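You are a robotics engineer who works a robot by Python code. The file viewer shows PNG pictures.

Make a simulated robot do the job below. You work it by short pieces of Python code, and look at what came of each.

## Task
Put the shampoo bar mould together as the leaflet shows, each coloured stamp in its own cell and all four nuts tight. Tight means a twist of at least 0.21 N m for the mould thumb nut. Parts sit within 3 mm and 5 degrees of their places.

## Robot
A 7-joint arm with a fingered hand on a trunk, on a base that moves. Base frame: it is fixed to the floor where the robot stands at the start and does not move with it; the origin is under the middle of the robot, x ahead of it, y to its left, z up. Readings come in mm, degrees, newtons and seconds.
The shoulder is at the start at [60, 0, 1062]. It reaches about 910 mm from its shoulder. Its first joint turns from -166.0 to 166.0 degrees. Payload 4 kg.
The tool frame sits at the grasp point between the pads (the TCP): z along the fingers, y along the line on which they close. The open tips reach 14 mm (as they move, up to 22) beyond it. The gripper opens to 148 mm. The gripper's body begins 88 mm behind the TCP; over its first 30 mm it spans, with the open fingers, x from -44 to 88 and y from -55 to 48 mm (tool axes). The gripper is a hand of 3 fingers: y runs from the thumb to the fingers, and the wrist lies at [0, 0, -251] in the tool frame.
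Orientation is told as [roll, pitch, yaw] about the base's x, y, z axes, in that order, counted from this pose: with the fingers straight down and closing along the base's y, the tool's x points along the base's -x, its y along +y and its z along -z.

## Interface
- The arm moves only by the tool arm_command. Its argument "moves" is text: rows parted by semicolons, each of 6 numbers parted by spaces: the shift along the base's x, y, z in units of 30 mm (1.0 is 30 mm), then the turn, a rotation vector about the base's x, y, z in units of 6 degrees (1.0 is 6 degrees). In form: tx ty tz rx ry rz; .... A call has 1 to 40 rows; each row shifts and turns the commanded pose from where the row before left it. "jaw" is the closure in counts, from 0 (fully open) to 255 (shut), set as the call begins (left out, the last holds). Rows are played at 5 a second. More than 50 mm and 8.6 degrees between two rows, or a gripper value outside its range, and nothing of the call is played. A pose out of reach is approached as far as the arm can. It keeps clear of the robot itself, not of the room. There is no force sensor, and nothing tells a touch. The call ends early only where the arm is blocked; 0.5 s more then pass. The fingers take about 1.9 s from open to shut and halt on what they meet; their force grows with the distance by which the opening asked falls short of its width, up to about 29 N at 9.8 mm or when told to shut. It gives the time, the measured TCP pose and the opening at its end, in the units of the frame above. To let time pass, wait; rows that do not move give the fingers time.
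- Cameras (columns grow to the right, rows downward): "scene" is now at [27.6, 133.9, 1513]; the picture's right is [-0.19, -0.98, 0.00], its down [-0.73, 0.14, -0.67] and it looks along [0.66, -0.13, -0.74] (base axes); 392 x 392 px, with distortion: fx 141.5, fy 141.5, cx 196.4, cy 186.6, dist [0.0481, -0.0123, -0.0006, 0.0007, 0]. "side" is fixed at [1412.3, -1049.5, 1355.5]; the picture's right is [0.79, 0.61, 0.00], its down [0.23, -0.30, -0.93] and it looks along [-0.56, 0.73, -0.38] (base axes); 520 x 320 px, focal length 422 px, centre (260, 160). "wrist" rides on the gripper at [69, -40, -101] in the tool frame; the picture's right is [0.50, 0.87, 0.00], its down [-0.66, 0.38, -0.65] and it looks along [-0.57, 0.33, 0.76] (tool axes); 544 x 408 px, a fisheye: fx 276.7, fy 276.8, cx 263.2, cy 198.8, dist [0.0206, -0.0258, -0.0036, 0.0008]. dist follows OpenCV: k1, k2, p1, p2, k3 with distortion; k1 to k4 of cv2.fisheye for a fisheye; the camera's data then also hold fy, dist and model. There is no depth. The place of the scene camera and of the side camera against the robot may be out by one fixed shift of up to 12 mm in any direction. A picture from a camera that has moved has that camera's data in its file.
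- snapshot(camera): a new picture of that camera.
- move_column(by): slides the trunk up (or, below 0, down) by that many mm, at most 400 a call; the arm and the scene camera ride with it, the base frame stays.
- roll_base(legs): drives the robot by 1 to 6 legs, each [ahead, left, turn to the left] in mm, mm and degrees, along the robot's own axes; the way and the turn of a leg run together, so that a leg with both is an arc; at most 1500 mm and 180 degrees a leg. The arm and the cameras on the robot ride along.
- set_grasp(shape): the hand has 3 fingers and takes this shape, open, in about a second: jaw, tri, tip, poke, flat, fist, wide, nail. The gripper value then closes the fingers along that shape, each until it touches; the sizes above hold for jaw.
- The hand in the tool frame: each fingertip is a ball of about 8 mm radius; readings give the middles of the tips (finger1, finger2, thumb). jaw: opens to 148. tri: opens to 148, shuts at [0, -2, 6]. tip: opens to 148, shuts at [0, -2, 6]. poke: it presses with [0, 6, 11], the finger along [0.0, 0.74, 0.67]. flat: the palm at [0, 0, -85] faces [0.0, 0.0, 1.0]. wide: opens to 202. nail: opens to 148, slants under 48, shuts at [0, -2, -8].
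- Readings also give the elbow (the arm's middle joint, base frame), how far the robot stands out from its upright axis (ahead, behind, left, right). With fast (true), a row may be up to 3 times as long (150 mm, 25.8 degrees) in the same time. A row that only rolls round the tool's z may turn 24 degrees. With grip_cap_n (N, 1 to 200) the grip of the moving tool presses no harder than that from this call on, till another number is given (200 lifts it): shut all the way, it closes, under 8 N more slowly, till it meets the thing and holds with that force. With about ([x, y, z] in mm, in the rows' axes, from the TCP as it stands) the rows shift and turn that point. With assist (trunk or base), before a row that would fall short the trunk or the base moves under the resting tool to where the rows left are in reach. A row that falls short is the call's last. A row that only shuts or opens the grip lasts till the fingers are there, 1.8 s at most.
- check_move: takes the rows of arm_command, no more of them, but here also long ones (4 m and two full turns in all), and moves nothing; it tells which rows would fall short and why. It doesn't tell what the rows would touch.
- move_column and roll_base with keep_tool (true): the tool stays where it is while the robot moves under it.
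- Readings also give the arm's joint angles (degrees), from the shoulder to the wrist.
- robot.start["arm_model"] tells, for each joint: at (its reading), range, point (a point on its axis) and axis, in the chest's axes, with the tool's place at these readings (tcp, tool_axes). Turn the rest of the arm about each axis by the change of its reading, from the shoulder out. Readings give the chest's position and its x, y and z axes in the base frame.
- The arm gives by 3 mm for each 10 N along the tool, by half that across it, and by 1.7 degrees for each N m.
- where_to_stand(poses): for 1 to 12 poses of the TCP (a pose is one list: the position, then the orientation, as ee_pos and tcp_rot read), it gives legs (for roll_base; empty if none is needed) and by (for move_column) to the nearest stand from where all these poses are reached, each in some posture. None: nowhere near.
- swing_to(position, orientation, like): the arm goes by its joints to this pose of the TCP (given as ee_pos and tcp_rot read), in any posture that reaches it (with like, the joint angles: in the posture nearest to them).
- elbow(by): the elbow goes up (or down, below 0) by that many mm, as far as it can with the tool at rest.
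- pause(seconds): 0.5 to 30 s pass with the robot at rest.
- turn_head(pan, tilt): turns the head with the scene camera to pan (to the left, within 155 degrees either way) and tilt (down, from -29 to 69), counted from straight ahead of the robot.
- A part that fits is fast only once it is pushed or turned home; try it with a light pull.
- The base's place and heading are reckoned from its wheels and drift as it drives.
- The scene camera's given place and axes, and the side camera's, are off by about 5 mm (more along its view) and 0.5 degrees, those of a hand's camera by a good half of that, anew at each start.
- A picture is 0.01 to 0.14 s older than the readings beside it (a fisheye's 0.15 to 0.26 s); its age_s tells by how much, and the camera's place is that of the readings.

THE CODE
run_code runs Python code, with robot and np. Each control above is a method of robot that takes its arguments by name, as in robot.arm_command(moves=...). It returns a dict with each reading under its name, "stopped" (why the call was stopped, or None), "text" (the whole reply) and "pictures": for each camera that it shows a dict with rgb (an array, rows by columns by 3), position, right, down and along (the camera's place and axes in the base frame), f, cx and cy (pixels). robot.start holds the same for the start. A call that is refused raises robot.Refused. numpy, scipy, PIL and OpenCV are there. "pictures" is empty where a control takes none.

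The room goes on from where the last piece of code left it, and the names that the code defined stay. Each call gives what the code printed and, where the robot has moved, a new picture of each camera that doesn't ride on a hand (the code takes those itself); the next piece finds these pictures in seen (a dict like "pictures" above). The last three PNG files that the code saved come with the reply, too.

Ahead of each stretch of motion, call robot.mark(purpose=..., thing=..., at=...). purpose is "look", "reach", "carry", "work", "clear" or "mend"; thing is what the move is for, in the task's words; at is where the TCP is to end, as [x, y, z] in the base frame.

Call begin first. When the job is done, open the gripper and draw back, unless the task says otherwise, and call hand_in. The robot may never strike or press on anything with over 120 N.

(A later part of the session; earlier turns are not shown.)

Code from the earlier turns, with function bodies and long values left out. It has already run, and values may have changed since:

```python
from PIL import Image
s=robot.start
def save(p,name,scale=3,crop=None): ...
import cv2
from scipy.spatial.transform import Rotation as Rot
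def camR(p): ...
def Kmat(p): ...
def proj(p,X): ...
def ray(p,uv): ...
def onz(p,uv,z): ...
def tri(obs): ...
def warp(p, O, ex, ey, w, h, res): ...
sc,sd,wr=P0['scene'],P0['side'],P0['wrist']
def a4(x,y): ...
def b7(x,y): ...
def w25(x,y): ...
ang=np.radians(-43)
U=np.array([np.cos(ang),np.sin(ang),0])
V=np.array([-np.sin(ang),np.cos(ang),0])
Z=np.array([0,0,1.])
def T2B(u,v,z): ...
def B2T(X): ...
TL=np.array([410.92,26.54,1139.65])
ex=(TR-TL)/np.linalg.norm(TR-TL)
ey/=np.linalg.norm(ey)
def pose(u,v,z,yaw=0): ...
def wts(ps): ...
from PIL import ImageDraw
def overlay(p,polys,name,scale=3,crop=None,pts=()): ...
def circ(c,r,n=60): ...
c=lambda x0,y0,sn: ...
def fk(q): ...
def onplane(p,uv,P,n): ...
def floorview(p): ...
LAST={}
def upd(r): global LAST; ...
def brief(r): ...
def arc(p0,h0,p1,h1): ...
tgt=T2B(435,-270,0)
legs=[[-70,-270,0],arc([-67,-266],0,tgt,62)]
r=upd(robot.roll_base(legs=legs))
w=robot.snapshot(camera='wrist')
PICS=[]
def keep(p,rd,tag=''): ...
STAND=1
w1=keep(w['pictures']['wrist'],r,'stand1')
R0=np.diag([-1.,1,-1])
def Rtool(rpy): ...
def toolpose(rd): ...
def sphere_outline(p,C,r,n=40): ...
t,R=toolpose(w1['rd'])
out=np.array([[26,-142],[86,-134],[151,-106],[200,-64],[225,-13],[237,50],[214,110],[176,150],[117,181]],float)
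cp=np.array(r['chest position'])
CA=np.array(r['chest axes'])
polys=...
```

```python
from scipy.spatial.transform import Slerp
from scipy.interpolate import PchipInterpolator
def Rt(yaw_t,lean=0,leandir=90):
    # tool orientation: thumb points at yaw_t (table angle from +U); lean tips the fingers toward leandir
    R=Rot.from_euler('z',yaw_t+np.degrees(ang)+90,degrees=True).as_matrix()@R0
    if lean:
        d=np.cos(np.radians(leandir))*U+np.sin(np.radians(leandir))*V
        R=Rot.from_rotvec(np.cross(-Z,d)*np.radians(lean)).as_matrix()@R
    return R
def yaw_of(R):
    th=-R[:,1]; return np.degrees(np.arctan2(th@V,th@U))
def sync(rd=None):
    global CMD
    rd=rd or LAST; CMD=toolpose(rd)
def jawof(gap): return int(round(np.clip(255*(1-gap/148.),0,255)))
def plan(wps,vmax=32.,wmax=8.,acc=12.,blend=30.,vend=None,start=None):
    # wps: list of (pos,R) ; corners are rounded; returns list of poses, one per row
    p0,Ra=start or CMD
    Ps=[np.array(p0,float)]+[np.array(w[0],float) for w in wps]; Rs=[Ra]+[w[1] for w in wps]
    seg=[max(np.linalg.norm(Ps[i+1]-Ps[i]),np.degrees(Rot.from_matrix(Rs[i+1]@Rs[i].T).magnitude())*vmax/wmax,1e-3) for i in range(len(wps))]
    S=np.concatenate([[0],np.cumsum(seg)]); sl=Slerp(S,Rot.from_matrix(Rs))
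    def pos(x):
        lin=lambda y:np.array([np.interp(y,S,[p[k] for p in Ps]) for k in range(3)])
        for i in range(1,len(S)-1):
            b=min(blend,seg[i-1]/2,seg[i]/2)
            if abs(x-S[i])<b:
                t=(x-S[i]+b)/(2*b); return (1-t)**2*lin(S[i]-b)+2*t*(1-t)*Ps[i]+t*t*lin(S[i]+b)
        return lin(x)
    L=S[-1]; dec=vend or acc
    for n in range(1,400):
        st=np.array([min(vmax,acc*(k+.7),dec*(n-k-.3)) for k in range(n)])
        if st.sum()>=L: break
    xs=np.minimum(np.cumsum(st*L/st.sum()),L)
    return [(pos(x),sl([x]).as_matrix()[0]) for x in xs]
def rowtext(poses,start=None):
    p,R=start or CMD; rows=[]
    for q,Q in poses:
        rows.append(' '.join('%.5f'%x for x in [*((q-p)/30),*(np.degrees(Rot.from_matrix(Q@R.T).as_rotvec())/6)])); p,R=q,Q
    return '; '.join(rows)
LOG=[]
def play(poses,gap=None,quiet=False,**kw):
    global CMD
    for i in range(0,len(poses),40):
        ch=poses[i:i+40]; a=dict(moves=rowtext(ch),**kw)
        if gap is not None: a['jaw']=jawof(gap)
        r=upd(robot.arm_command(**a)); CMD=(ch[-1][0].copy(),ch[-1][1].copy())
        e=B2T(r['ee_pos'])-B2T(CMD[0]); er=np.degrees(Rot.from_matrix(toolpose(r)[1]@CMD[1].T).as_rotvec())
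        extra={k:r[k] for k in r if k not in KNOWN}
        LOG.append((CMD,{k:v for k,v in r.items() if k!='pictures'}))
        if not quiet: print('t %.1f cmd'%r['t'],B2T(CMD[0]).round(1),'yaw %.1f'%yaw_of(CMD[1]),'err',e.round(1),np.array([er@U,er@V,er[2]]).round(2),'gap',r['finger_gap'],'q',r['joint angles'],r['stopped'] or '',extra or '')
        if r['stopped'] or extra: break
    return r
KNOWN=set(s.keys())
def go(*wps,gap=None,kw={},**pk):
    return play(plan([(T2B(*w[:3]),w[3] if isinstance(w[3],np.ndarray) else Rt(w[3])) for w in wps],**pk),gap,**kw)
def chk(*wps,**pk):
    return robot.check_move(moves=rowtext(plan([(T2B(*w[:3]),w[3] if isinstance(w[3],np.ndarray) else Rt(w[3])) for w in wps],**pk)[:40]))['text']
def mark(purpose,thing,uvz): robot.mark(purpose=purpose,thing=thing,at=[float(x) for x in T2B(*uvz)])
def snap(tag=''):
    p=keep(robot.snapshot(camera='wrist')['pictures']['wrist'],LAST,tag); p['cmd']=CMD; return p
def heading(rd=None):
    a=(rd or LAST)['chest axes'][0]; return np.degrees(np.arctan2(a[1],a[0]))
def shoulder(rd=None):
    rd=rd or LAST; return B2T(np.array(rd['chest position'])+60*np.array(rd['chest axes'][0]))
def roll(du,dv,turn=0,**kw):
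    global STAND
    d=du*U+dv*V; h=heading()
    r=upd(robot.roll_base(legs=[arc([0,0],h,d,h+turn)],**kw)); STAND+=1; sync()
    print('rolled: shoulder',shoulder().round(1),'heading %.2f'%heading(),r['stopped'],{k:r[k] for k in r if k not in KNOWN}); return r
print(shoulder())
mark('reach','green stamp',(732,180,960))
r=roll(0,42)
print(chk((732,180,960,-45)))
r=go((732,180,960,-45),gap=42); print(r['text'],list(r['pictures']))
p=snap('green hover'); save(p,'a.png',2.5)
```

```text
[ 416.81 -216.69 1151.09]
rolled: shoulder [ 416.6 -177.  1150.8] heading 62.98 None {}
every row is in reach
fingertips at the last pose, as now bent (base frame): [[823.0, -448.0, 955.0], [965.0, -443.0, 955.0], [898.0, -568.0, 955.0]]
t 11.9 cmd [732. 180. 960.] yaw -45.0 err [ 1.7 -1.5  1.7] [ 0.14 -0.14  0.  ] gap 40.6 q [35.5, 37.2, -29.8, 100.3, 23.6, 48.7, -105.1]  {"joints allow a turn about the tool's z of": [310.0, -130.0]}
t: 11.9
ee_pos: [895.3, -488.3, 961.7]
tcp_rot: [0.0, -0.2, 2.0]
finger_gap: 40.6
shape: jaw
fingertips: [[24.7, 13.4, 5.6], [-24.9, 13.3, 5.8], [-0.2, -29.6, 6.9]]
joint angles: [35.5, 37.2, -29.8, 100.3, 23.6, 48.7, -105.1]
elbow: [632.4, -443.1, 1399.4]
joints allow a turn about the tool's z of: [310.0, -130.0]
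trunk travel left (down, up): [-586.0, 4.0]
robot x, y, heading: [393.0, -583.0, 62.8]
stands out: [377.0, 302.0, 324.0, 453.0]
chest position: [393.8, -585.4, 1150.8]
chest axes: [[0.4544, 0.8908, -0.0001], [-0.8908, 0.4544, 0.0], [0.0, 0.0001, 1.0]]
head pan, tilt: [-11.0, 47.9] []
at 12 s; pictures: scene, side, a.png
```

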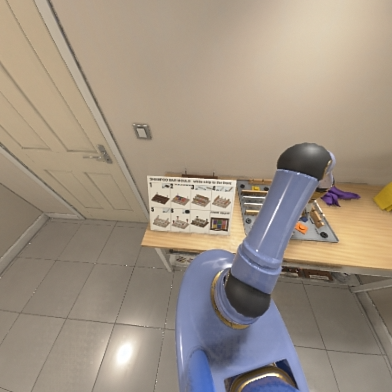

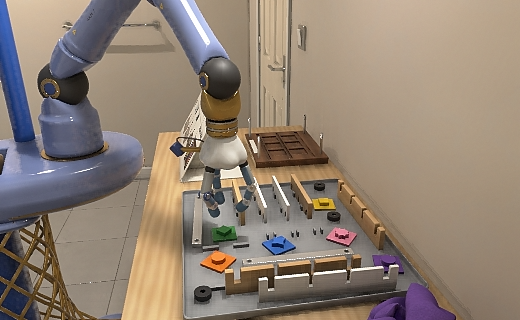

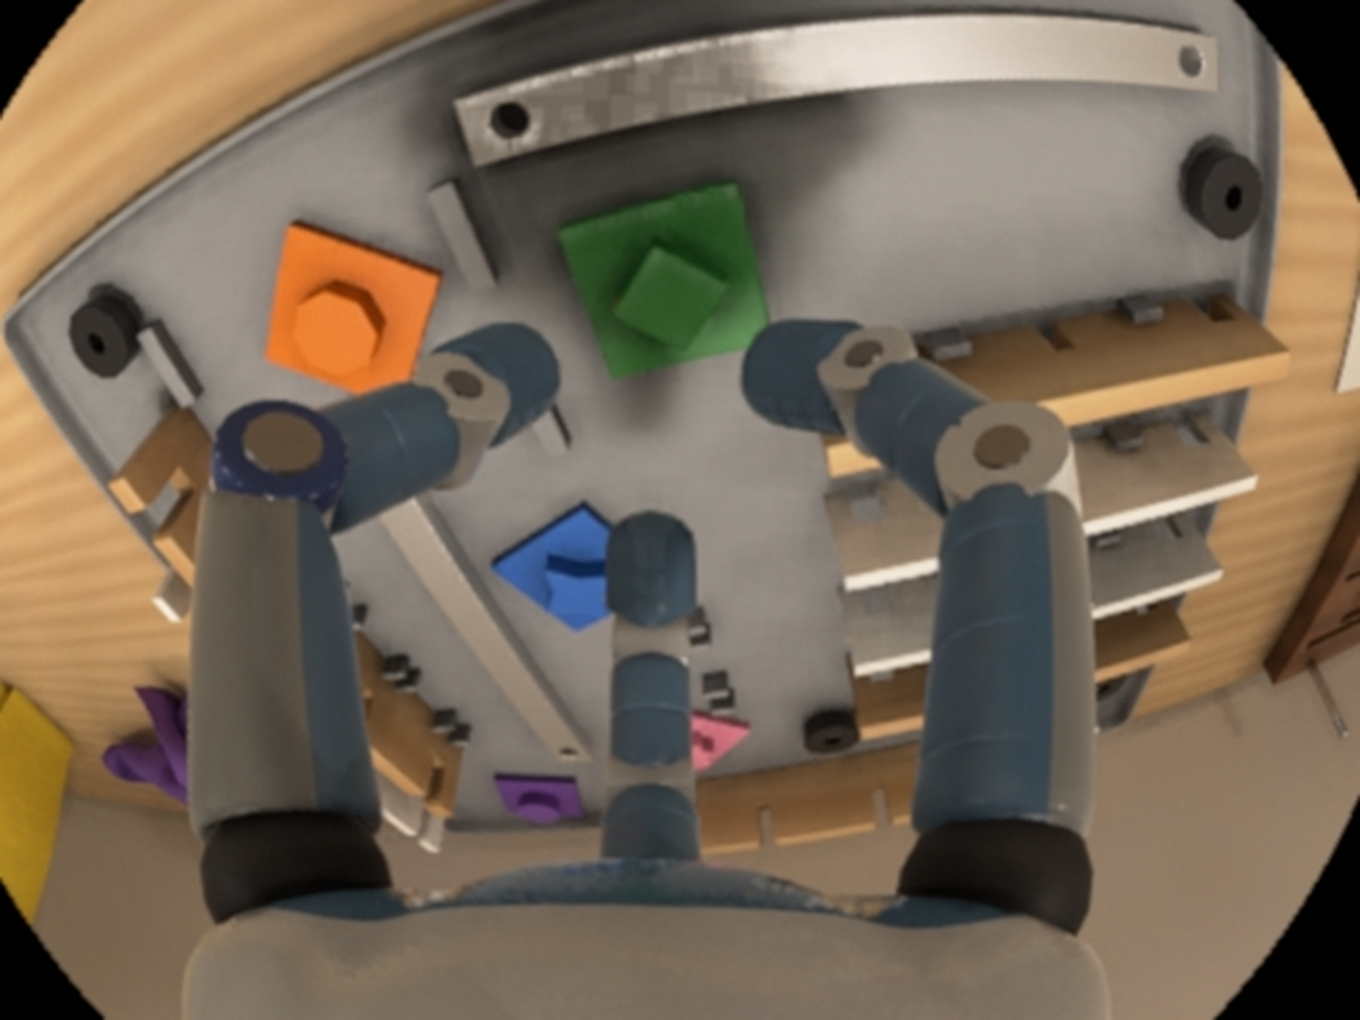

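```python
KNOWN.add("joints allow a turn about the tool's z of")
t,R=toolpose(LAST)
polys=[(circ(t+Z*z,rr),cc) for z,rr,cc in ((251,50,'red'),(181,45,'red'),(136,45,'red'),(88,50,'lime'),(45,50,'cyan'),(101,105,'yellow'))]
polys+=[(sphere_outline(seen['side'],t+R@np.array(f),8),'red') for f in LAST['fingertips']]
overlay(seen['side'],polys,'a.png',7,(160,50,280,250))
def grid(p,name,crop,scale=8,polys=(),pts=()):
    im=overlay(p,polys,None,scale,crop,pts); d=ImageDraw.Draw(im)
    for x in range((crop[0]+9)//10*10,crop[2],10):
        X=(x+.5-crop[0])*scale; d.line([(X,0),(X,8)],fill='yellow'); d.text((X+2,8),str(x),fill='yellow')
    for y in range((crop[1]+9)//10*10,crop[3],10):
        Y=(y+.5-crop[1])*scale; d.line([(0,Y),(8,Y)],fill='yellow'); d.text((10,Y-5),str(y),fill='yellow')
    im.save(name)
grid(p,'b.png',(200,50,330,180),8)
print(R.T@(p['position']-t), B2T(p['position']-CMD[1]@np.array([69,-40,-101]))-B2T(CMD[0]))
def tcp_fk(rd):
    pp,RR,pts,_=fk(rd['joint angles']); C=np.array(rd['chest axes']).T; return np.array(rd['chest position'])+C@pp, C@RR, np.array(rd['chest position'])+pts@C.T
print(B2T(tcp_fk(LAST)[0])-B2T(CMD[0]))
```

```text
[ 68.73 -38.11 -99.24] [ 0.27 -0.21 -0.3 ]
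[ 1.13 -1.78  1.44]
at 12 s; pictures: a.png, b.png
```

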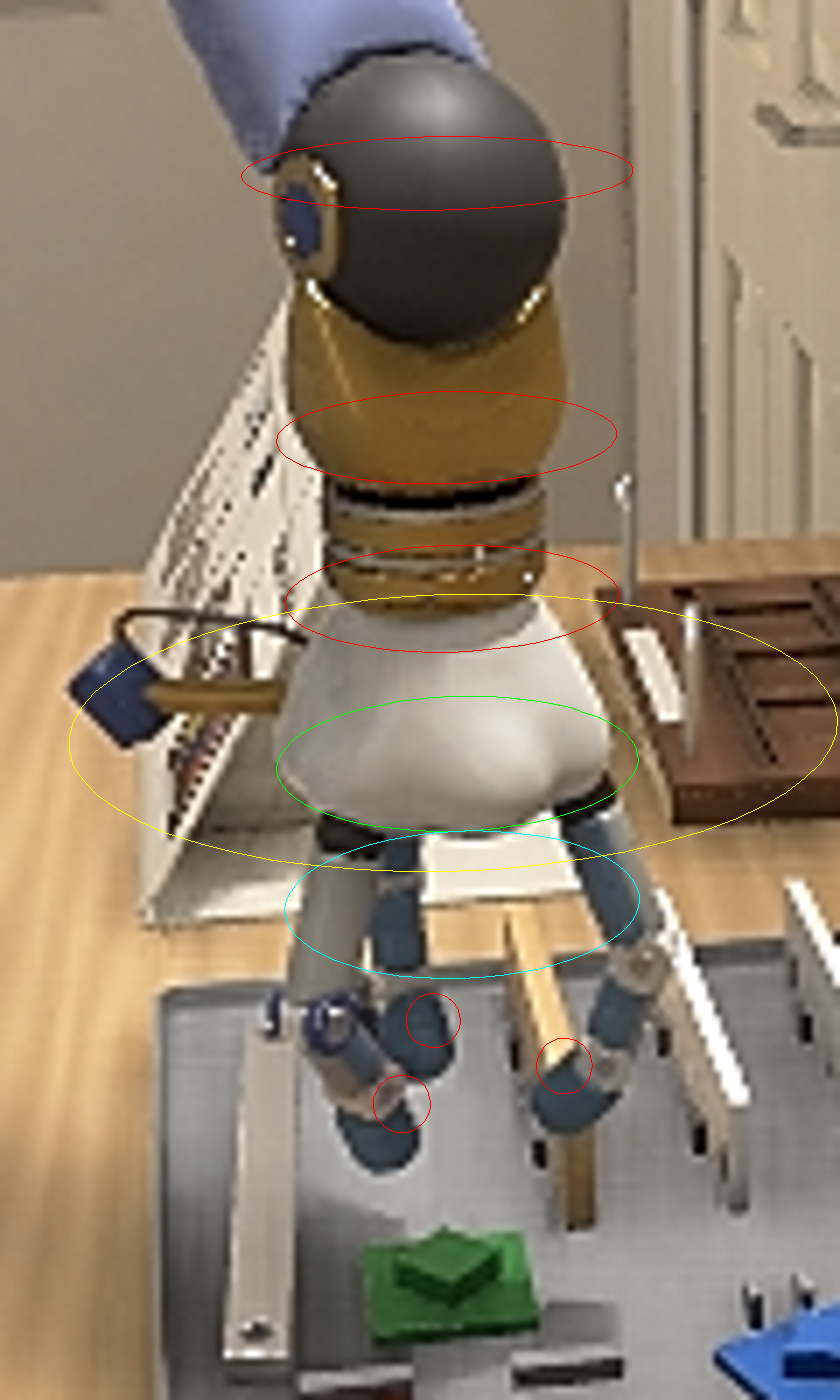

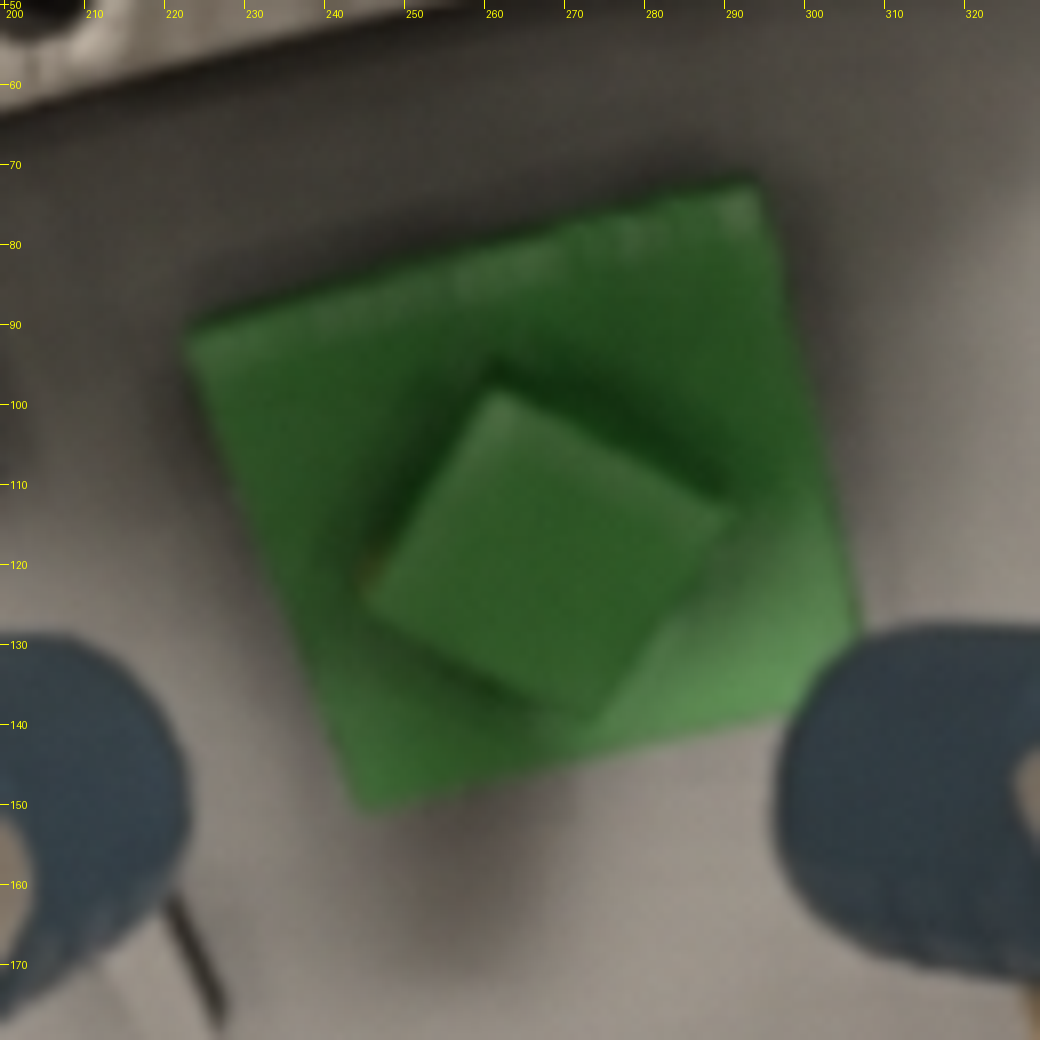

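```python
lib=r'''
from scipy.ndimage import map_coordinates, gaussian_filter
from scipy.spatial import cKDTree
def Rz(a): a=np.radians(a); return np.array([[np.cos(a),-np.sin(a),0],[np.sin(a),np.cos(a),0],[0,0,1.]])
def Rv(v): return Rot.from_rotvec(np.radians(np.array(v,float))).as_matrix()
def MT(): return np.array([U,V,Z])
XC0=np.array([69,-40,-101.]); _u,_s,_v=np.linalg.svd(np.array([[.5,-.6552,-.5668],[.866,.3785,.3268],[0,-.6538,.7566]])); XR0=_u@_v
class Par(dict):
    def __missing__(s,k): return 0.
def toolT(p,P):
    t,R=p['T']; n='v%d.'%p['id']; g='s%d.'%p['stand']
    t=t+np.array([P[n+'u'],P[n+'v'],P[n+'z']]); R=Rv([P[n+'a'],P[n+'b'],P[n+'c']])@R
    Q=Rz(P[g+'c']); c0=np.array([500,300,0.])
    return Q@(t-c0)+c0+np.array([P[g+'u'],P[g+'v'],P[g+'z']]),Q@R
def camT(p,P):
    t,R=toolT(p,P); C=R@XR0@Rv([P['X.a'],P['X.b'],P['X.c']])
    q={k:p[k] for k in('f','fy','cx','cy','dist','model','rgb')}
    q.update(position=t+R@(XC0+np.array([P['X.x'],P['X.y'],P['X.z']])),right=C[:,0],down=C[:,1],along=C[:,2]); return q
def rect(x0,x1,y0,y1): return np.array([[x0,y0],[x1,y0],[x1,y1],[x0,y1]],float)
def ngon(n,r,a0=0,c=(0,0)):
    t=np.radians(a0)+np.arange(n)*2*np.pi/n; return np.stack([c[0]+r*np.cos(t),c[1]+r*np.sin(t)],1)
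def loop(poly,z):
    A=np.c_[poly,np.full(len(poly),z)]; return np.stack([A,np.roll(A,-1,0)],1)
def verts(poly,z0,z1): return np.stack([np.c_[poly,np.full(len(poly),z0)],np.c_[poly,np.full(len(poly),z1)]],1)
def prismE(poly,z0,z1,vert=True,bot=True):
    return np.concatenate([loop(poly,z1)]+([loop(poly,z0)] if bot else [])+([verts(poly,z0,z1)] if vert else []))
def cylsil(c,r,z0,z1,eye):
    d=eye[:2]-np.array(c); L=np.linalg.norm(d); a=np.arctan2(d[1],d[0]); b=np.arccos(min(r/L,1))
    return verts(np.array([[c[0]+r*np.cos(a+k*b),c[1]+r*np.sin(a+k*b)] for k in(1,-1)]),z0,z1)
def objpose(o,P,p=None):
    R=Rv([P[o+'.a'],P[o+'.b'],0])@Rz(P[o+'.c']); t=np.array([P[o+'.u'],P[o+'.v'],P[o+'.z']])
    par=PARENT.get(o)
    if par=='tool':
        tt,RR=toolT(p,P); RR=RR@FL; return tt+RR@t,RR@R
    if par=='tray': return t+np.array([0,0,P['tray.z']]),R
    if par:
        tt,RR=objpose(par,P,p); return tt+RR@t,RR@R
    return t,R
FL=np.array([[0,-1,0],[-1,0,0],[0,0,-1.]])  # hand frame: x toward the thumb, z up
def hits(E,X,solid):
    # convex prism (poly ccw,z0,z1): does the open segment E->X pass through it
    poly,z0,z1=solid; e=np.roll(poly,-1,0)-poly; n=np.stack([e[:,1],-e[:,0]],1); n/=np.linalg.norm(n,axis=1,keepdims=True)
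    N=np.r_[np.c_[n,np.zeros(len(n))],[[0,0,1],[0,0,-1]]]; D=np.r_[(n*poly).sum(1),z1,-z0]-0.06
    num=D-N@E; den=(X-E)@N.T
    with np.errstate(divide='ignore',invalid='ignore'): t=num/den
    t0=np.where(den<0,t,-1e9).max(1); t1=np.where(den>0,t,1e9).min(1)
    return (np.maximum(t0,0)<np.minimum(t1,1))
def handcaps(p):
    out=[]
    for f in p['rd']['fingertips']:
        f=np.array(f); r=np.hypot(*f[:2]); e=np.array([f[0]/r,f[1]/r,0]); b=e*30+[0,0,-88]
        d=np.array([r+7-30,f[2]-8+88]); L=np.linalg.norm(d); a=(L*L+53**2-40**2)/(2*L); h=np.sqrt(max(53**2-a*a,0))
        k=d/L*a+np.array([d[1],-d[0]])/L*h; K=b+e*k[0]+[0,0,k[1]]; Dj=f+e*8+[0,0,-8]
        out+=[(b,K,13),(K,Dj,11),(Dj,f,10.3)]
    return out
def handmask(p,P):
    if 'mask' in p: return p['mask']
    q=dict(p); C=XR0@Rv([P['X.a'],P['X.b'],P['X.c']]); q.update(position=XC0+np.array([P['X.x'],P['X.y'],P['X.z']]),right=C[:,0],down=C[:,1],along=C[:,2])
    m=np.zeros(p['rgb'].shape[:2],np.uint8)
    for a,b,r in handcaps(p):
        for t in np.linspace(0,1,10): cv2.fillPoly(m,[proj(q,sphere_outline(q,a+t*(b-a),r,24)).round().astype(np.int32)],1)
    m[340:]=1; yy,xx=np.mgrid[:m.shape[0],:m.shape[1]]; m[np.hypot(xx-263,yy-199)>272]=1; m[:3]=1; m[:,:3]=1; m[:,-3:]=1
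    p['mask']=m; return m
def edgesW(o,P,p,cam):
    t,R=objpose(o,P,p); E,S=GEOM[o](P,R.T@(cam['position']-t)); return E@R.T+t
def samples(p,objs,P,occ=(),step=2.5,sep=2.5):
    cam=camT(p,P); m=handmask(p,P); allo=list(dict.fromkeys(list(objs)+list(occ))); out=[]
    sol=[]
    for o in allo:
        t,R=objpose(o,P,p); sol.append((t,R,GEOM[o](P,R.T@(cam['position']-t))[1]))
    for oi,o in enumerate(allo):
        E=edgesW(o,P,p,cam); L=np.linalg.norm(proj(cam,E[:,0])-proj(cam,E[:,1]),axis=1); n=np.clip(np.round(L/step),1,200).astype(int)
        idx=np.repeat(np.arange(len(E)),n); fr=np.concatenate([(np.arange(k)+.5)/k for k in n])
        X=E[idx,0]+fr[:,None]*(E[idx,1]-E[idx,0]); uv=proj(cam,X); tg=proj(cam,X+1e-3*(E[idx,1]-E[idx,0]))-uv; tg/=np.linalg.norm(tg,axis=1,keepdims=True)+1e-12
        ok=(uv[:,0]>3)&(uv[:,0]<540)&(uv[:,1]>3)&(uv[:,1]<404)&(L[idx]>1)
        ok[ok]=m[uv[ok,1].round().astype(int),uv[ok,0].round().astype(int)]==0
        for t,R,S in sol:
            for sd_ in S:
                if ok.any(): ok[ok]=~hits(R.T@(cam['position']-t),(X[ok]-t)@R,sd_)
        out.append(np.c_[np.full(ok.sum(),oi),idx[ok],fr[ok],uv[ok],tg[ok]])
    A=np.concatenate(out); keepm=np.ones(len(A),bool)
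    if len(A) and sep:
        for i,j in cKDTree(A[:,3:5]).query_pairs(np.hypot(sep,step/2)):
            if A[i,0]==A[j,0] and A[i,1]==A[j,1]: continue
            d=A[j,3:5]-A[i,3:5]; dn=abs(d[0]*A[i,6]-d[1]*A[i,5]); dt=abs(d@A[i,5:7])
            if dn>0.6*dt+0.15 and dn<sep: keepm[i]=keepm[j]=False
    return allo,A,keepm&(A[:,0]<len(objs))
def measure(p,A,rng):
    if 'lg' not in p: p['lg']=gaussian_filter((p['rgb'].astype(float)/255)**GAM,(.5,.5,0))
    n=np.stack([-A[:,6],A[:,5]],1); ss=np.arange(-rng-.75,rng+.76,.25)
    pr=0
    for dt in(-1,0,1):
        Q=A[:,None,3:5]+ss[None,:,None]*n[:,None]+dt*A[:,None,5:7]
        pr=pr+np.stack([map_coordinates(p['lg'][...,c],[Q[...,1],Q[...,0]],order=3,mode='nearest',prefilter=False) for c in range(3)],-1)/3
    g=np.linalg.norm(pr[:,4:]-pr[:,:-4],axis=2); s2=ss[2:-2]
    pk=(g[:,1:-1]>=g[:,:-2])&(g[:,1:-1]>g[:,2:]); sc_=np.where(pk,g[:,1:-1]*np.exp(-.5*(s2[1:-1]/(rng*.7))**2),0)
    k=sc_.argmax(1)+1; i=np.arange(len(A)); a,b,c=g[i,k-1],g[i,k],g[i,k+1]
    off=s2[k]+.25*np.clip(.5*(a-c)/(a-2*b+c-1e-12),-1,1)
    w=np.clip(b/0.05,0,1)*(b>0.012)*(sc_.max(1)>0)
    return A[:,3:5]+off[:,None]*n,n,w
GAM=1.0
def fit(views,free,P,rngs=(6,3,2,1.5),sep=2.5,pts=(),verbose=True):
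    # views: list of (pic,objs,occ); free: {name:prior sigma}; pts: (pic,obj,xyz,uv)
    names=list(free); x0=np.array([P[k] for k in names]); sg=np.array([free[k] for k in names],float)
    for rng in rngs:
        data=[]
        for p,objs,occ in views:
            allo,A,k=samples(p,objs,P,occ,sep=sep); A=A[k]
            if len(A)==0: continue
            M,n,w=measure(p,A,rng); k=w>0; data.append((p,allo,A[k],M[k],n[k],w[k]))
        def res(x,split=False):
            Q=Par(P); Q.update(zip(names,x)); out=[]
            for p,allo,A,M,n,w in data:
                cam=camT(p,Q); X=np.zeros((len(A),3))
                for oi in np.unique(A[:,0]).astype(int):
                    E=edgesW(allo[oi],Q,p,cam); k=A[:,0]==oi; ix=A[k,1].astype(int); X[k]=E[ix,0]+A[k,2:3]*(E[ix,1]-E[ix,0])
                out.append(((proj(cam,X)-M)*n).sum(1))
            for p,o,xyz,uv in pts:
                t,R=objpose(o,Q,p); out.append(proj(camT(p,Q),t+R@np.array(xyz,float))[0]-uv)
            return out if split else np.concatenate(out)
        W=np.concatenate([d[5] for d in data]+[np.full(2,10.) for _ in pts]); x=np.array([P[k] for k in names])
        for it in range(4):
            r=res(x)
            if it%2==0: J=np.stack([(res(x+1e-3*np.eye(len(x))[i])-r)/1e-3 for i in range(len(x))],1)
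            cs=max(0.3,rng/4); ww=W/(1+(r/cs)**2)/0.6**2
            H=J.T@(J*ww[:,None])+np.diag(1/sg**2); x=x-np.linalg.solve(H,J.T@(ww*r)+(x-x0)/sg**2)
        P.update(zip(names,map(float,x)))
    sd_=np.sqrt(np.diag(np.linalg.inv(H)))
    if verbose:
        print('med res',['%d:%.2f(%d)'%(d[0]['id'],np.median(abs(r_)),len(r_)) for d,r_ in zip(data,res(x,True)) if len(r_)])
        last=None; line=''
        for k,v,e in zip(names,x,sd_):
            o,f=k.split('.')
            if o!=last: line+='\n '+o+':'; last=o
            line+=' %s=%.2f(%.2f)'%(f,v,e)
        print(line[1:])
    return data
def show(p,objs,P,name,crop=None,scale=None,occ=(),gain=1.,mask=False):
    allo,A,k=samples(p,objs,P,occ,step=1.5)
    if crop is None:
        B_=A[A[:,0]<len(objs)]; crop=(max(int(B_[:,3].min())-12,0),max(int(B_[:,4].min())-12,0),min(int(B_[:,3].max())+12,544),min(int(B_[:,4].max())+12,408))
    scale=scale or min(10,1400/(crop[2]-crop[0]),1100/(crop[3]-crop[1]))
    rgb=(255*(p['rgb']/255.)**(1/gain)).astype(np.uint8)
    if mask: m=handmask(p,P); rgb[(cv2.dilate(m,np.ones((3,3),np.uint8))-m)>0]=(0,255,255)
    im=Image.fromarray(rgb).crop(crop); im=im.resize((int(im.width*scale),int(im.height*scale)),Image.BICUBIC); d=ImageDraw.Draw(im)
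    for a,kk in zip(A,k):
        x,y=(a[3]+.5-crop[0])*scale,(a[4]+.5-crop[1])*scale; d.rectangle([x-.6,y-.6,x+.6,y+.6],fill='red' if kk else 'cyan')
    for x in range((crop[0]+19)//20*20,crop[2],20):
        X=(x+.5-crop[0])*scale; d.line([(X,0),(X,8)],fill='yellow'); d.text((X+2,8),str(x),fill='yellow')
    for y in range((crop[1]+19)//20*20,crop[3],20):
        Y=(y+.5-crop[1])*scale; d.line([(0,Y),(8,Y)],fill='yellow'); d.text((10,Y-5),str(y),fill='yellow')
    im.save(name)
def top(p,P,name,u0,u1,v0,v1,z,res=None,gain=1.):
    res=res or max((u1-u0)/1400,(v1-v0)/1100)
    a=warp(camT(p,P),[u0,v1,z],[1,0,0],[0,-1,0],u1-u0,v1-v0,res); im=Image.fromarray((255*(a/255.)**(1/gain)).astype(np.uint8)); d=ImageDraw.Draw(im)
    st=10 if res<.25 else 20
    for x in range(int(np.ceil(u0/st)*st),int(u1),st): X=(x-u0)/res; d.line([(X,0),(X,8)],fill='yellow'); d.text((X+2,8),str(x),fill='yellow')
    for y in range(int(np.ceil(v0/st)*st),int(v1),st): Y=(v1-y)/res; d.line([(0,Y),(8,Y)],fill='yellow'); d.text((10,Y-5),str(y),fill='yellow')
    im.save(name)
def fr(o,keys,sg): return {o+'.'+k:sg for k in (keys.split() if ' ' in keys else keys)}
def setp(o,**kw):
    for k,v in kw.items(): P[o+'.'+k]=float(v)
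def getp(o,keys='uvzc'): return np.array([P[o+'.'+k] for k in keys])
'''
open('lib.py','w').write(lib); exec(lib)
P=Par(); PARENT={}; GEOM={}
def star(n,r1,r2,a0=0):
    a=ngon(n,r1,a0); b=ngon(n,r2,a0+180/n); return np.stack([a,b],1).reshape(-1,2)
def stampG(col):
    def g(P,eye):
        h=P['st.w']/2; t=P['st.t']; e=t+P['st.e']; pl=rect(-h,h,-h,h); r=P[col+'.r']
        em={'green':ngon(4,r),'yellow':ngon(4,r,45),'orange':ngon(8,r,22.5),'purple':ngon(24,r),'blue':star(4,r,P['blue.ri'],P['blue.ea']),'pink':star(8,r,P['pink.ri'],P['pink.ea'])}[col]
        if col in('blue','pink'): return np.concatenate([prismE(pl,0,t)]+([loop(em,e)] if P[col+'.em'] else [])),[(pl,0,t),(ngon(16,P[col+'.ri']),t,e)]
        return np.concatenate([prismE(pl,0,t),prismE(em,t,e,vert=col!='purple')]),[(pl,0,t),(em,t,e)]
    return g
def barG(P,eye):
    l,w,t=P['bar.l']/2,P['bar.w']/2,P['bar.t']; pl=rect(-l,l,-w,w)
    return np.concatenate([prismE(pl,0,t)]+[loop(ngon(12,P['bar.hr'],0,(k*P['bar.hs']/2,0)),t) for k in(1,-1)]),[(pl,0,t)]
def nutG(P,eye):
    r,t=P['nut.r'],P['nut.t']; pl=ngon(24,r)
    return np.concatenate([loop(pl,t),loop(pl,0),cylsil((0,0),r,0,t,eye),loop(ngon(8,P['nut.hr']),t)]),[(pl,0,t)]
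def wallG(kind,mat):
    def g(P,eye):
        l=P[kind+'.l']/2; h=P[kind+'.h']; w=P['wall.'+mat]/2; sl=P[kind+'.sd']; ww=P[kind+'.sw']/2; wn=P[kind+'.sn']/2; so=P[kind+'.so']
        S=[(-so,ww),(-P['long.si'],wn),(P['long.si'],wn),(so,ww)] if kind=='long' else [(-so,ww),(0,wn),(so,ww)]
        ze,zs=(h,h-sl) if kind=='long' else (0,sl); zo=h-ze
        pr=[(-l,zo),(-l,ze)]; sol=[]; x=-l
        for c_,hw in S:
            pr+=[(c_-hw,ze),(c_-hw,zs),(c_+hw,zs),(c_+hw,ze)]; sol.append((rect(x,c_-hw,-w,w),0,h)); x=c_+hw
        pr+=[(l,ze),(l,zo)]; sol+=[(rect(x,l,-w,w),0,h),(rect(-l,l,-w,w),min(zo,zs),max(zo,zs))]
        pr=np.array(pr); A=np.c_[pr[:,0],np.full(len(pr),-w),pr[:,1]]; B_=A+[0,2*w,0]
        return np.concatenate([np.stack([A,np.roll(A,-1,0)],1),np.stack([B_,np.roll(B_,-1,0)],1),np.stack([A,B_],1)]),sol
    return g
for col in 'green yellow orange purple blue pink'.split(): GEOM[col]=stampG(col); PARENT[col]='tray'
for o in('barA','barB'): GEOM[o]=barG; PARENT[o]='tray'
for o in('nut1','nut2','nut3','nut4'): GEOM[o]=nutG; PARENT[o]='tray'
for o,m in(('c1','wood'),('c2','white'),('c3','white'),('c4','wood')): GEOM[o]=wallG('cross',m); PARENT[o]='tray'
for o,m in(('lA','wood'),('lB','wood'),('lW','white')): GEOM[o]=wallG('long',m); PARENT[o]='tray'
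def toT(pose): return B2T(pose[0]),MT()@pose[1]
for i,q in enumerate(PICS):
    q['id']=i; q['T']=toT(q.get('cmd') or toolpose(q['rd']))
def snap(tag=''):
    p=keep(robot.snapshot(camera='wrist')['pictures']['wrist'],LAST,tag); p['cmd']=CMD; p['id']=len(PICS)-1; p['T']=toT(CMD); p['rdfull']={k:v for k,v in LAST.items() if k!='pictures'}; return p
p1,p2=PICS[1],PICS[2]
pairs={'g1':((738/2.5,183/2.5),(380/2.5,151/2.5)),'barholeR':((511/2.5,120/2.5),(399/2.5,117/2.5)),'barholeL':((1190/2.5,61/2.5),(583/2.5,288/2.5)),
'nut1':((1233/2.5,198/2.5),(563/2.5,334/2.5)),'or':((337/2.5,331/2.5),(297/2.5,103/2.5)),'gr':((671/2.5,298/2.5),(378/2.5,196/2.5)),'c1TL':((1287/2.5,349/2.5),(537/2.5,392/2.5)),'barBhole':((567/2.5,751/2.5),(164/2.5,316/2.5)),'purple':((539/2.5,808/2.5),(112/2.5,333/2.5))}
for k,(a,b) in pairs.items(): print(k,tri([(camT(p2,P),np.array(a)-.5),(camT(p1,P),np.array(b)-.5)]))
show(p2,[ 'green'],Par(P,**{'green.u':732,'green.v':180,'tray.z':884,'st.w':50,'st.t':5,'st.e':8,'green.r':16}),'a.png',crop=(0,0,544,408),mask=True)
```

```text
g1 (array([ 719.12,   96.11, 1042.49]), [208.56296634585573, 11.202163560267119])
barholeR (array([754.54, 120.97, 885.77]), [0.6504697611762481, 0.2194668702633834])
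barholeL (array([567.18, 129.05, 890.42]), [0.3447433305664643, 0.12739965335306216])
nut1 (array([552.42, 169.15, 894.36]), [2.8560384572025352, 1.117150858331988])
or (array([827.08, 160.86, 885.62]), [0.525988688469452, 0.2202103232840887])
gr (array([730.11, 181.29, 882.61]), [1.3457073530508636, 0.47756717991167513])
c1TL (array([540.39, 209.69, 919.44]), [2.8465381181119542, 1.145441345508997])
barBhole (array([841.27, 402.89, 887.98]), [0.2409148642166482, 0.1316435260477311])
purple (array([885.24, 462.21, 891.18]), [1.7066191701434132, 1.0136754849289715])
at 12 s; pictures: a.png
```

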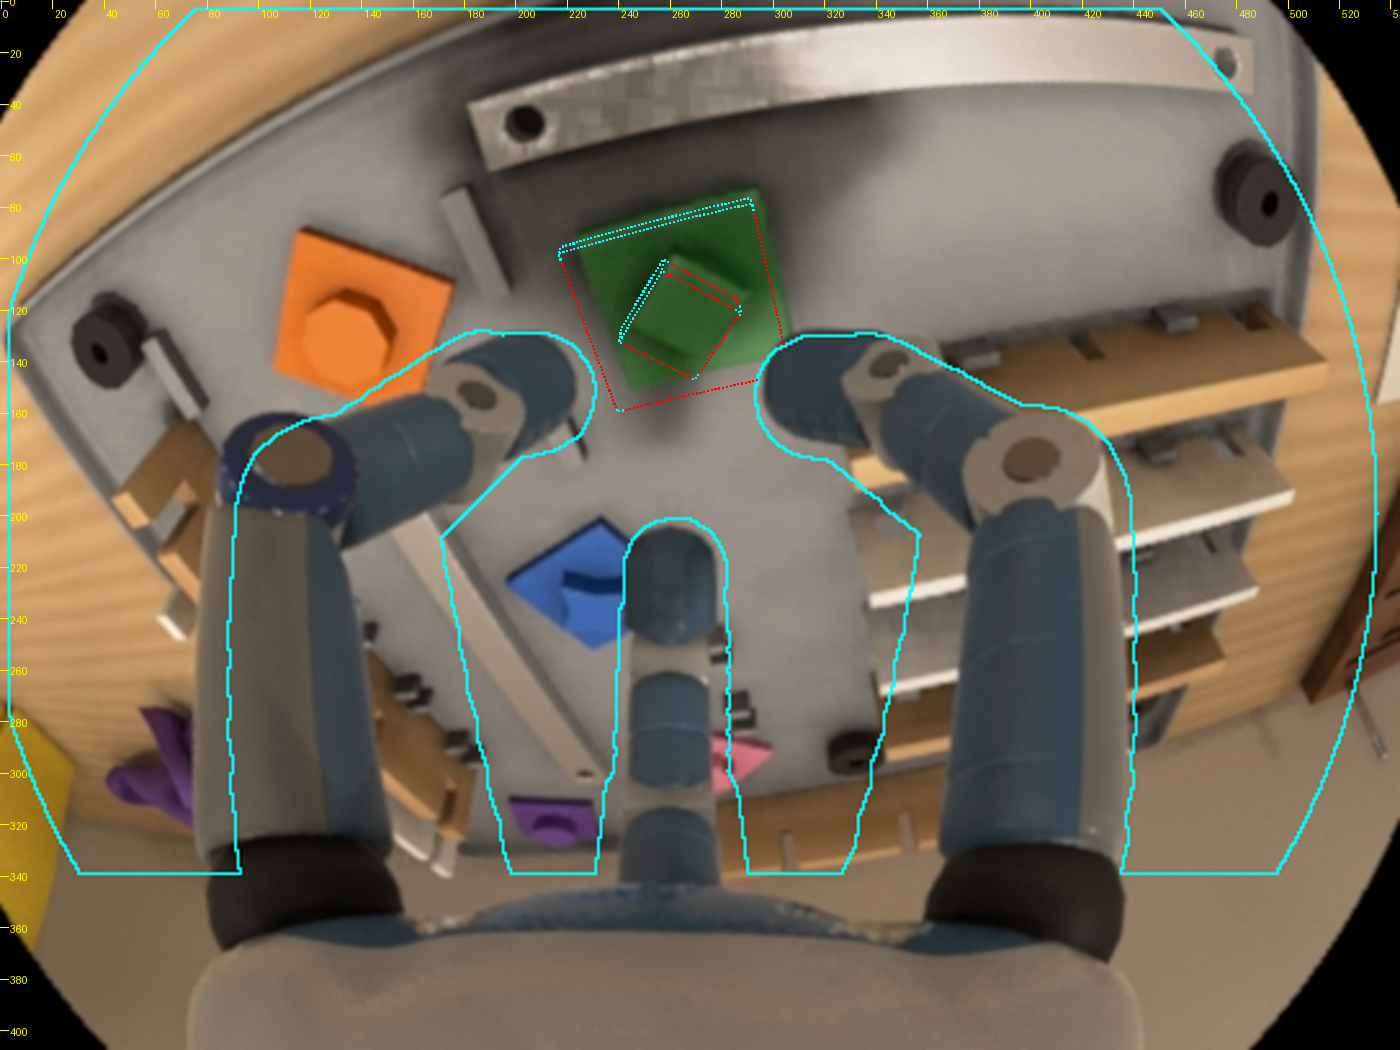

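```python
def handcaps(p):
    out=[]
    for f in p['rd']['fingertips']:
        f=np.array(f); r=np.hypot(*f[:2]); e=np.array([f[0]/r,f[1]/r,0]); b=e*36+[0,0,-88]
        d=np.array([r+7-36,f[2]-8+88]); L=np.linalg.norm(d); a=(L*L+53**2-40**2)/(2*L); h=np.sqrt(max(53**2-a*a,0))
        k=d/L*a+np.array([d[1],-d[0]])/L*h; K=b+e*k[0]+[0,0,k[1]]; Dj=f+e*8+[0,0,-8]
        out+=[(b,K,10.5),(K,Dj,10.5),(Dj,f,10.5)]
    return out
for q in PICS: q.pop('mask',None)
setp('tray',z=879); setp('st',w=48,t=5,e=8); setp('bar',l=212,w=18,t=8,hs=188,hr=4); setp('nut',r=15,t=12,hr=3)
setp('green',u=730.5,v=179,c=0.5,r=16); setp('orange',u=827,v=160,c=43,r=14); setp('yellow',u=642,v=425,c=-6,r=16); setp('purple',u=886,v=467,c=-15,r=13)
setp('blue',u=795,v=278,c=20,r=17,ri=10); setp('pink',u=785,v=410,c=35,r=16,ri=12)
setp('barA',u=660.5,v=125,c=-2.8); setp('barB',u=843,v=311,c=90)
setp('nut1',u=553,v=171); setp('nut2',u=557,v=437); setp('nut3',u=705,v=420); setp('nut4',u=921,v=128)
setp('cross',l=160,h=42,sd=16,sw=11,sn=6,so=64); setp('wall',wood=10,white=5); setp('long',l=226,h=46,sd=20,sw=11,sn=6,so=94,si=31)
for o,v in(('c1',217),('c2',267),('c3',317),('c4',367)): setp(o,u=620,v=v)
setp('lA',u=715,v=470); setp('lB',u=912,v=284,c=90); setp('lW',u=946,v=337,c=90)
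ALL='green orange yellow purple blue pink barA barB nut1 nut2 nut3 nut4 c1 c2 c3 c4 lA lB lW'.split()
show(p2,ALL,P,'a.png',crop=(0,0,544,350),mask=True)
show(p1,ALL,P,'b.png',crop=(0,0,280,240),mask=True)
```

```text
at 12 s; pictures: a.png, b.png
```

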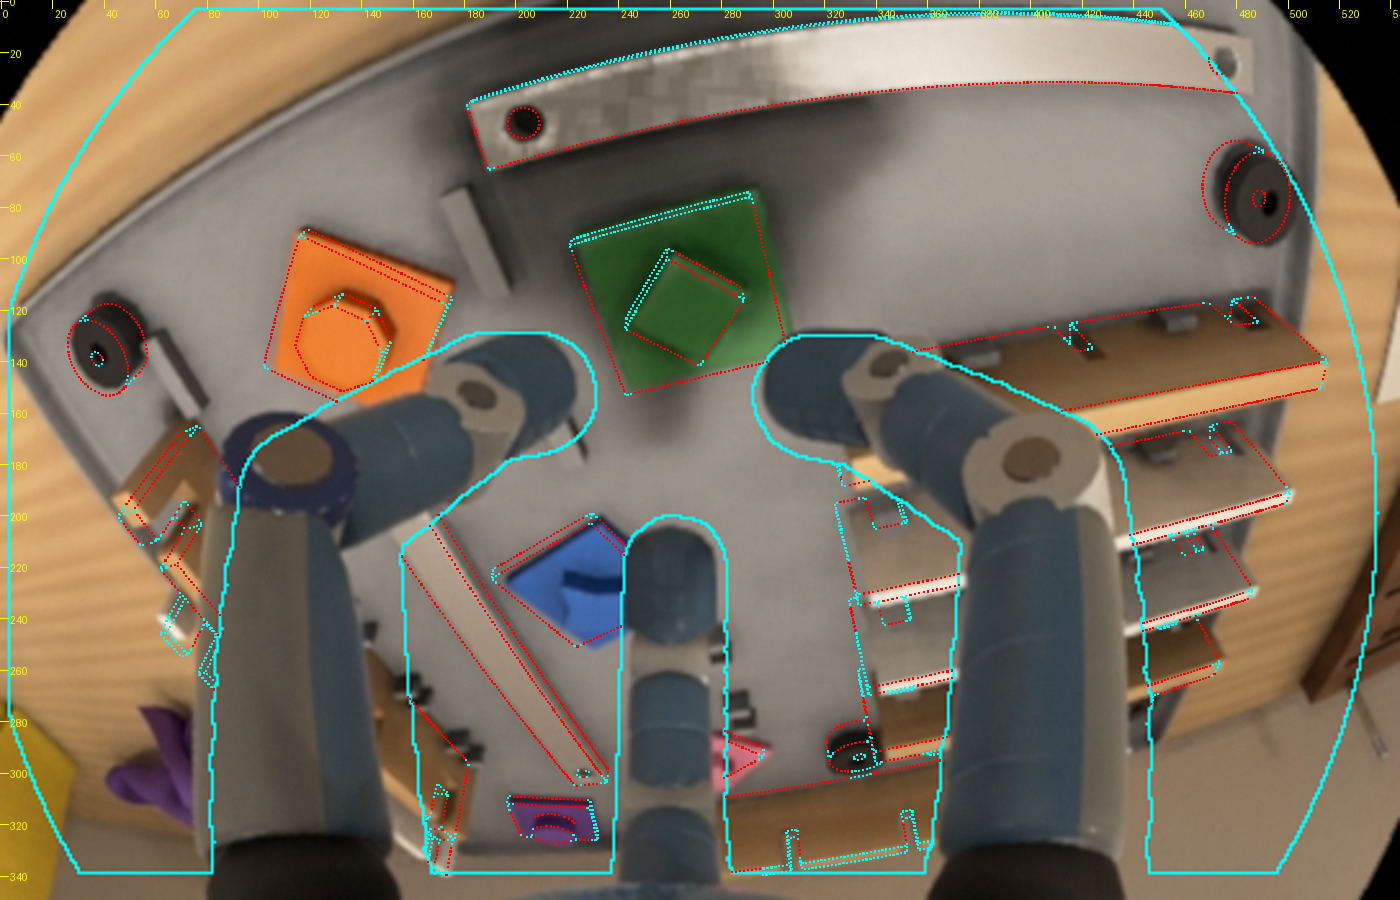

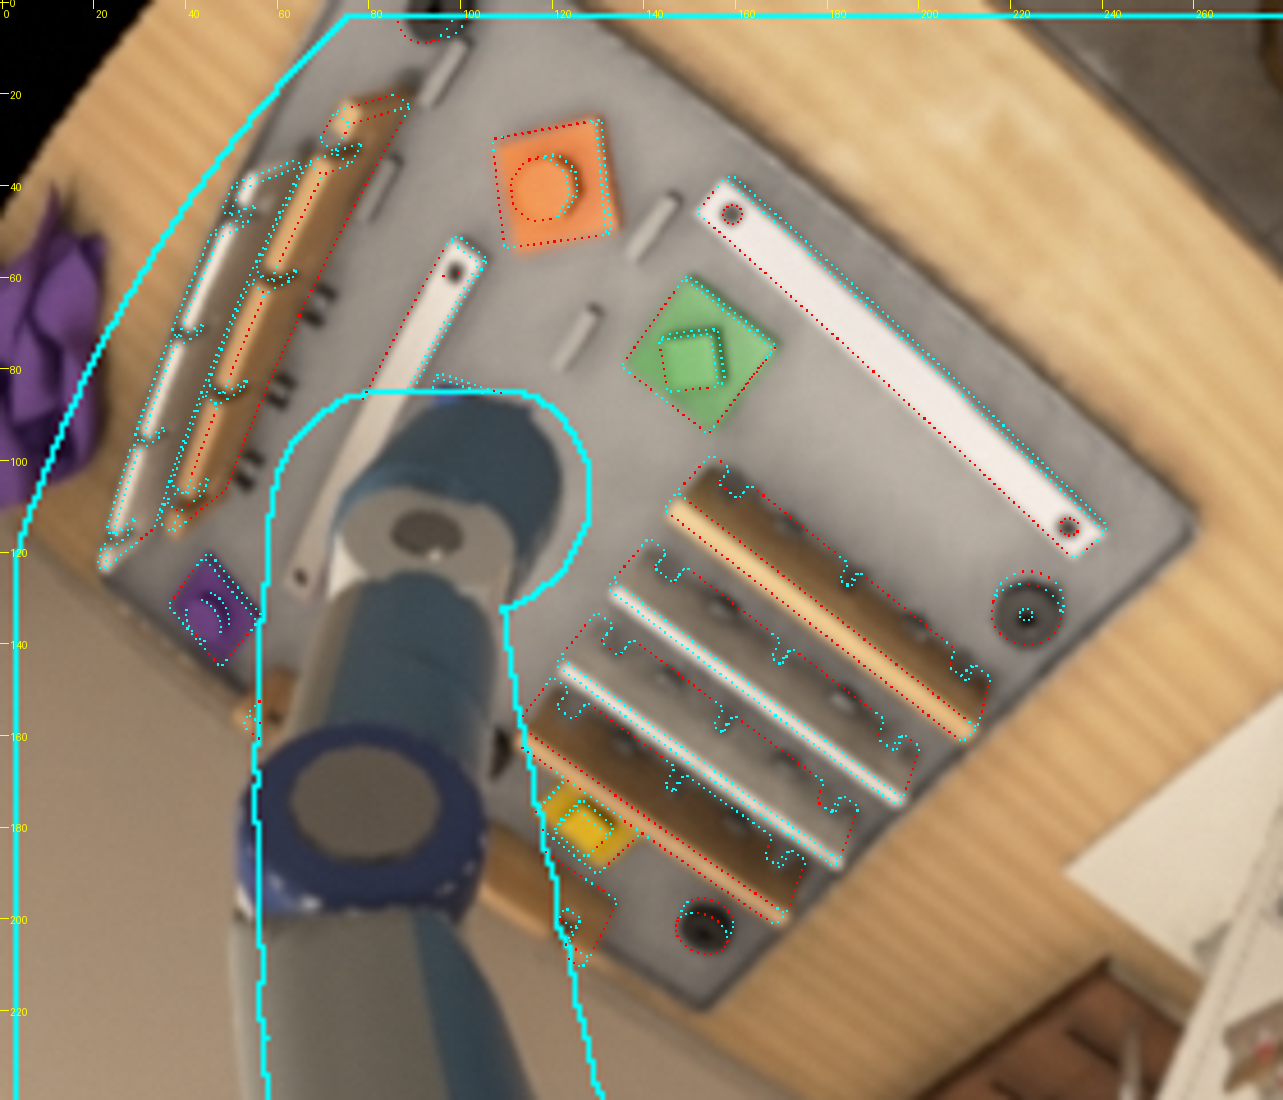

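```python
setp('X',x=0.85,y=1.47); setp('blue',u=793,v=280); setp('nut1',u=551,v=170)
use='green orange yellow purple blue barA barB nut1 nut2 nut3 nut4 c1 c2 c3 c4 lA lB lW'.split()
free={}
for o in use: free.update(fr(o,'uv',5)); 
for o in use:
    if not o.startswith('nut'): free.update(fr(o,'c',5))
free.update({'tray.z':8}); free.update(fr('s1','uv',4)); free.update(fr('s1','c',.4)); free.update(fr('v1','z',.8)); free.update(fr('v1','ab',.12)); free.update(fr('X','abc',.3))
free.update(fr('st','wte',2)); free.update(fr('bar','l w t hs hr',2)); free.update(fr('nut','rt',2)); free.update(fr('cross','l h sd so',3)); free.update(fr('long','l h sd so si',3)); free.update(fr('wall','wood white',1))
for o in('green','orange','purple','yellow'): free[o+'.r']=2
import time; t0=time.time()
fit([(p1,use,['pink']),(p2,use,['pink'])],free,P,rngs=(4,3,2,1.5)); print(time.time()-t0)
show(p2,ALL,P,'a.png',crop=(0,0,544,350)); show(p2,['green','orange'],P,'b.png',gain=1.3)
```

```text
med res ['1:0.25(825)', '2:0.15(1608)']
 green: u=729.27(0.33) v=179.47(0.26)
 orange: u=822.81(0.46) v=159.86(0.45)
 yellow: u=640.53(1.22) v=421.32(1.43)
 purple: u=886.64(1.40) v=472.35(1.38)
 blue: u=790.08(0.68) v=283.90(0.60)
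 barA: u=658.89(0.34) v=127.10(0.26)
 barB: u=843.34(0.84) v=311.35(0.92)
 nut1: u=548.99(0.55) v=172.88(0.64)
 nut2: u=555.17(1.32) v=434.83(1.39)
 nut3: u=705.72(1.15) v=426.87(1.11)
 nut4: u=914.24(0.81) v=126.78(0.73)
 c1: u=619.84(0.55) v=216.02(0.45)
 c2: u=619.07(0.70) v=264.56(0.57)
 c3: u=618.16(0.84) v=312.91(0.71)
 c4: u=617.06(0.97) v=361.88(0.87)
 lA: u=716.65(1.34) v=470.41(1.15)
 lB: u=906.59(0.86) v=278.19(0.94)
 lW: u=939.06(1.13) v=329.05(1.19)
 green: c=0.62(0.29)
 orange: c=48.88(0.28)
 yellow: c=-7.50(2.94)
 purple: c=-15.72(1.28)
 blue: c=22.94(0.40)
 barA: c=-2.95(0.20)
 barB: c=89.18(0.23)
 c1: c=0.08(0.23)
 c2: c=0.17(0.23)
 c3: c=0.09(0.26)
 c4: c=0.27(0.33)
 lA: c=0.19(0.53)
 lB: c=90.75(0.25)
 lW: c=88.49(0.35)
 tray: z=881.97(0.49)
 s1: u=-0.76(0.89) v=1.25(0.86) c=0.12(0.06)
 v1: z=0.48(0.69) a=0.01(0.10) b=-0.24(0.10)
 X: a=-0.17(0.06) b=0.02(0.13) c=0.37(0.16)
 st: w=49.19(0.15) t=0.04(0.11) e=8.95(0.21)
 bar: l=213.27(0.68) w=18.27(0.08) t=0.94(0.28) hs=188.55(0.62) hr=4.99(0.09)
 nut: r=14.40(0.12) t=9.61(0.31)
 cross: l=155.01(0.60) h=44.06(0.24) sd=16.80(0.55) so=63.97(0.42)
 long: l=226.38(1.04) h=44.50(0.23) sd=18.02(0.64) so=89.75(0.49) si=31.12(0.54)
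 wall: wood=10.24(0.14) white=6.76(0.14)
 green: r=14.35(0.17)
 orange: r=13.87(0.12)
 purple: r=11.59(0.51)
 yellow: r=15.60(1.30)
12.401288509368896
at 12 s; pictures: a.png, b.png
```

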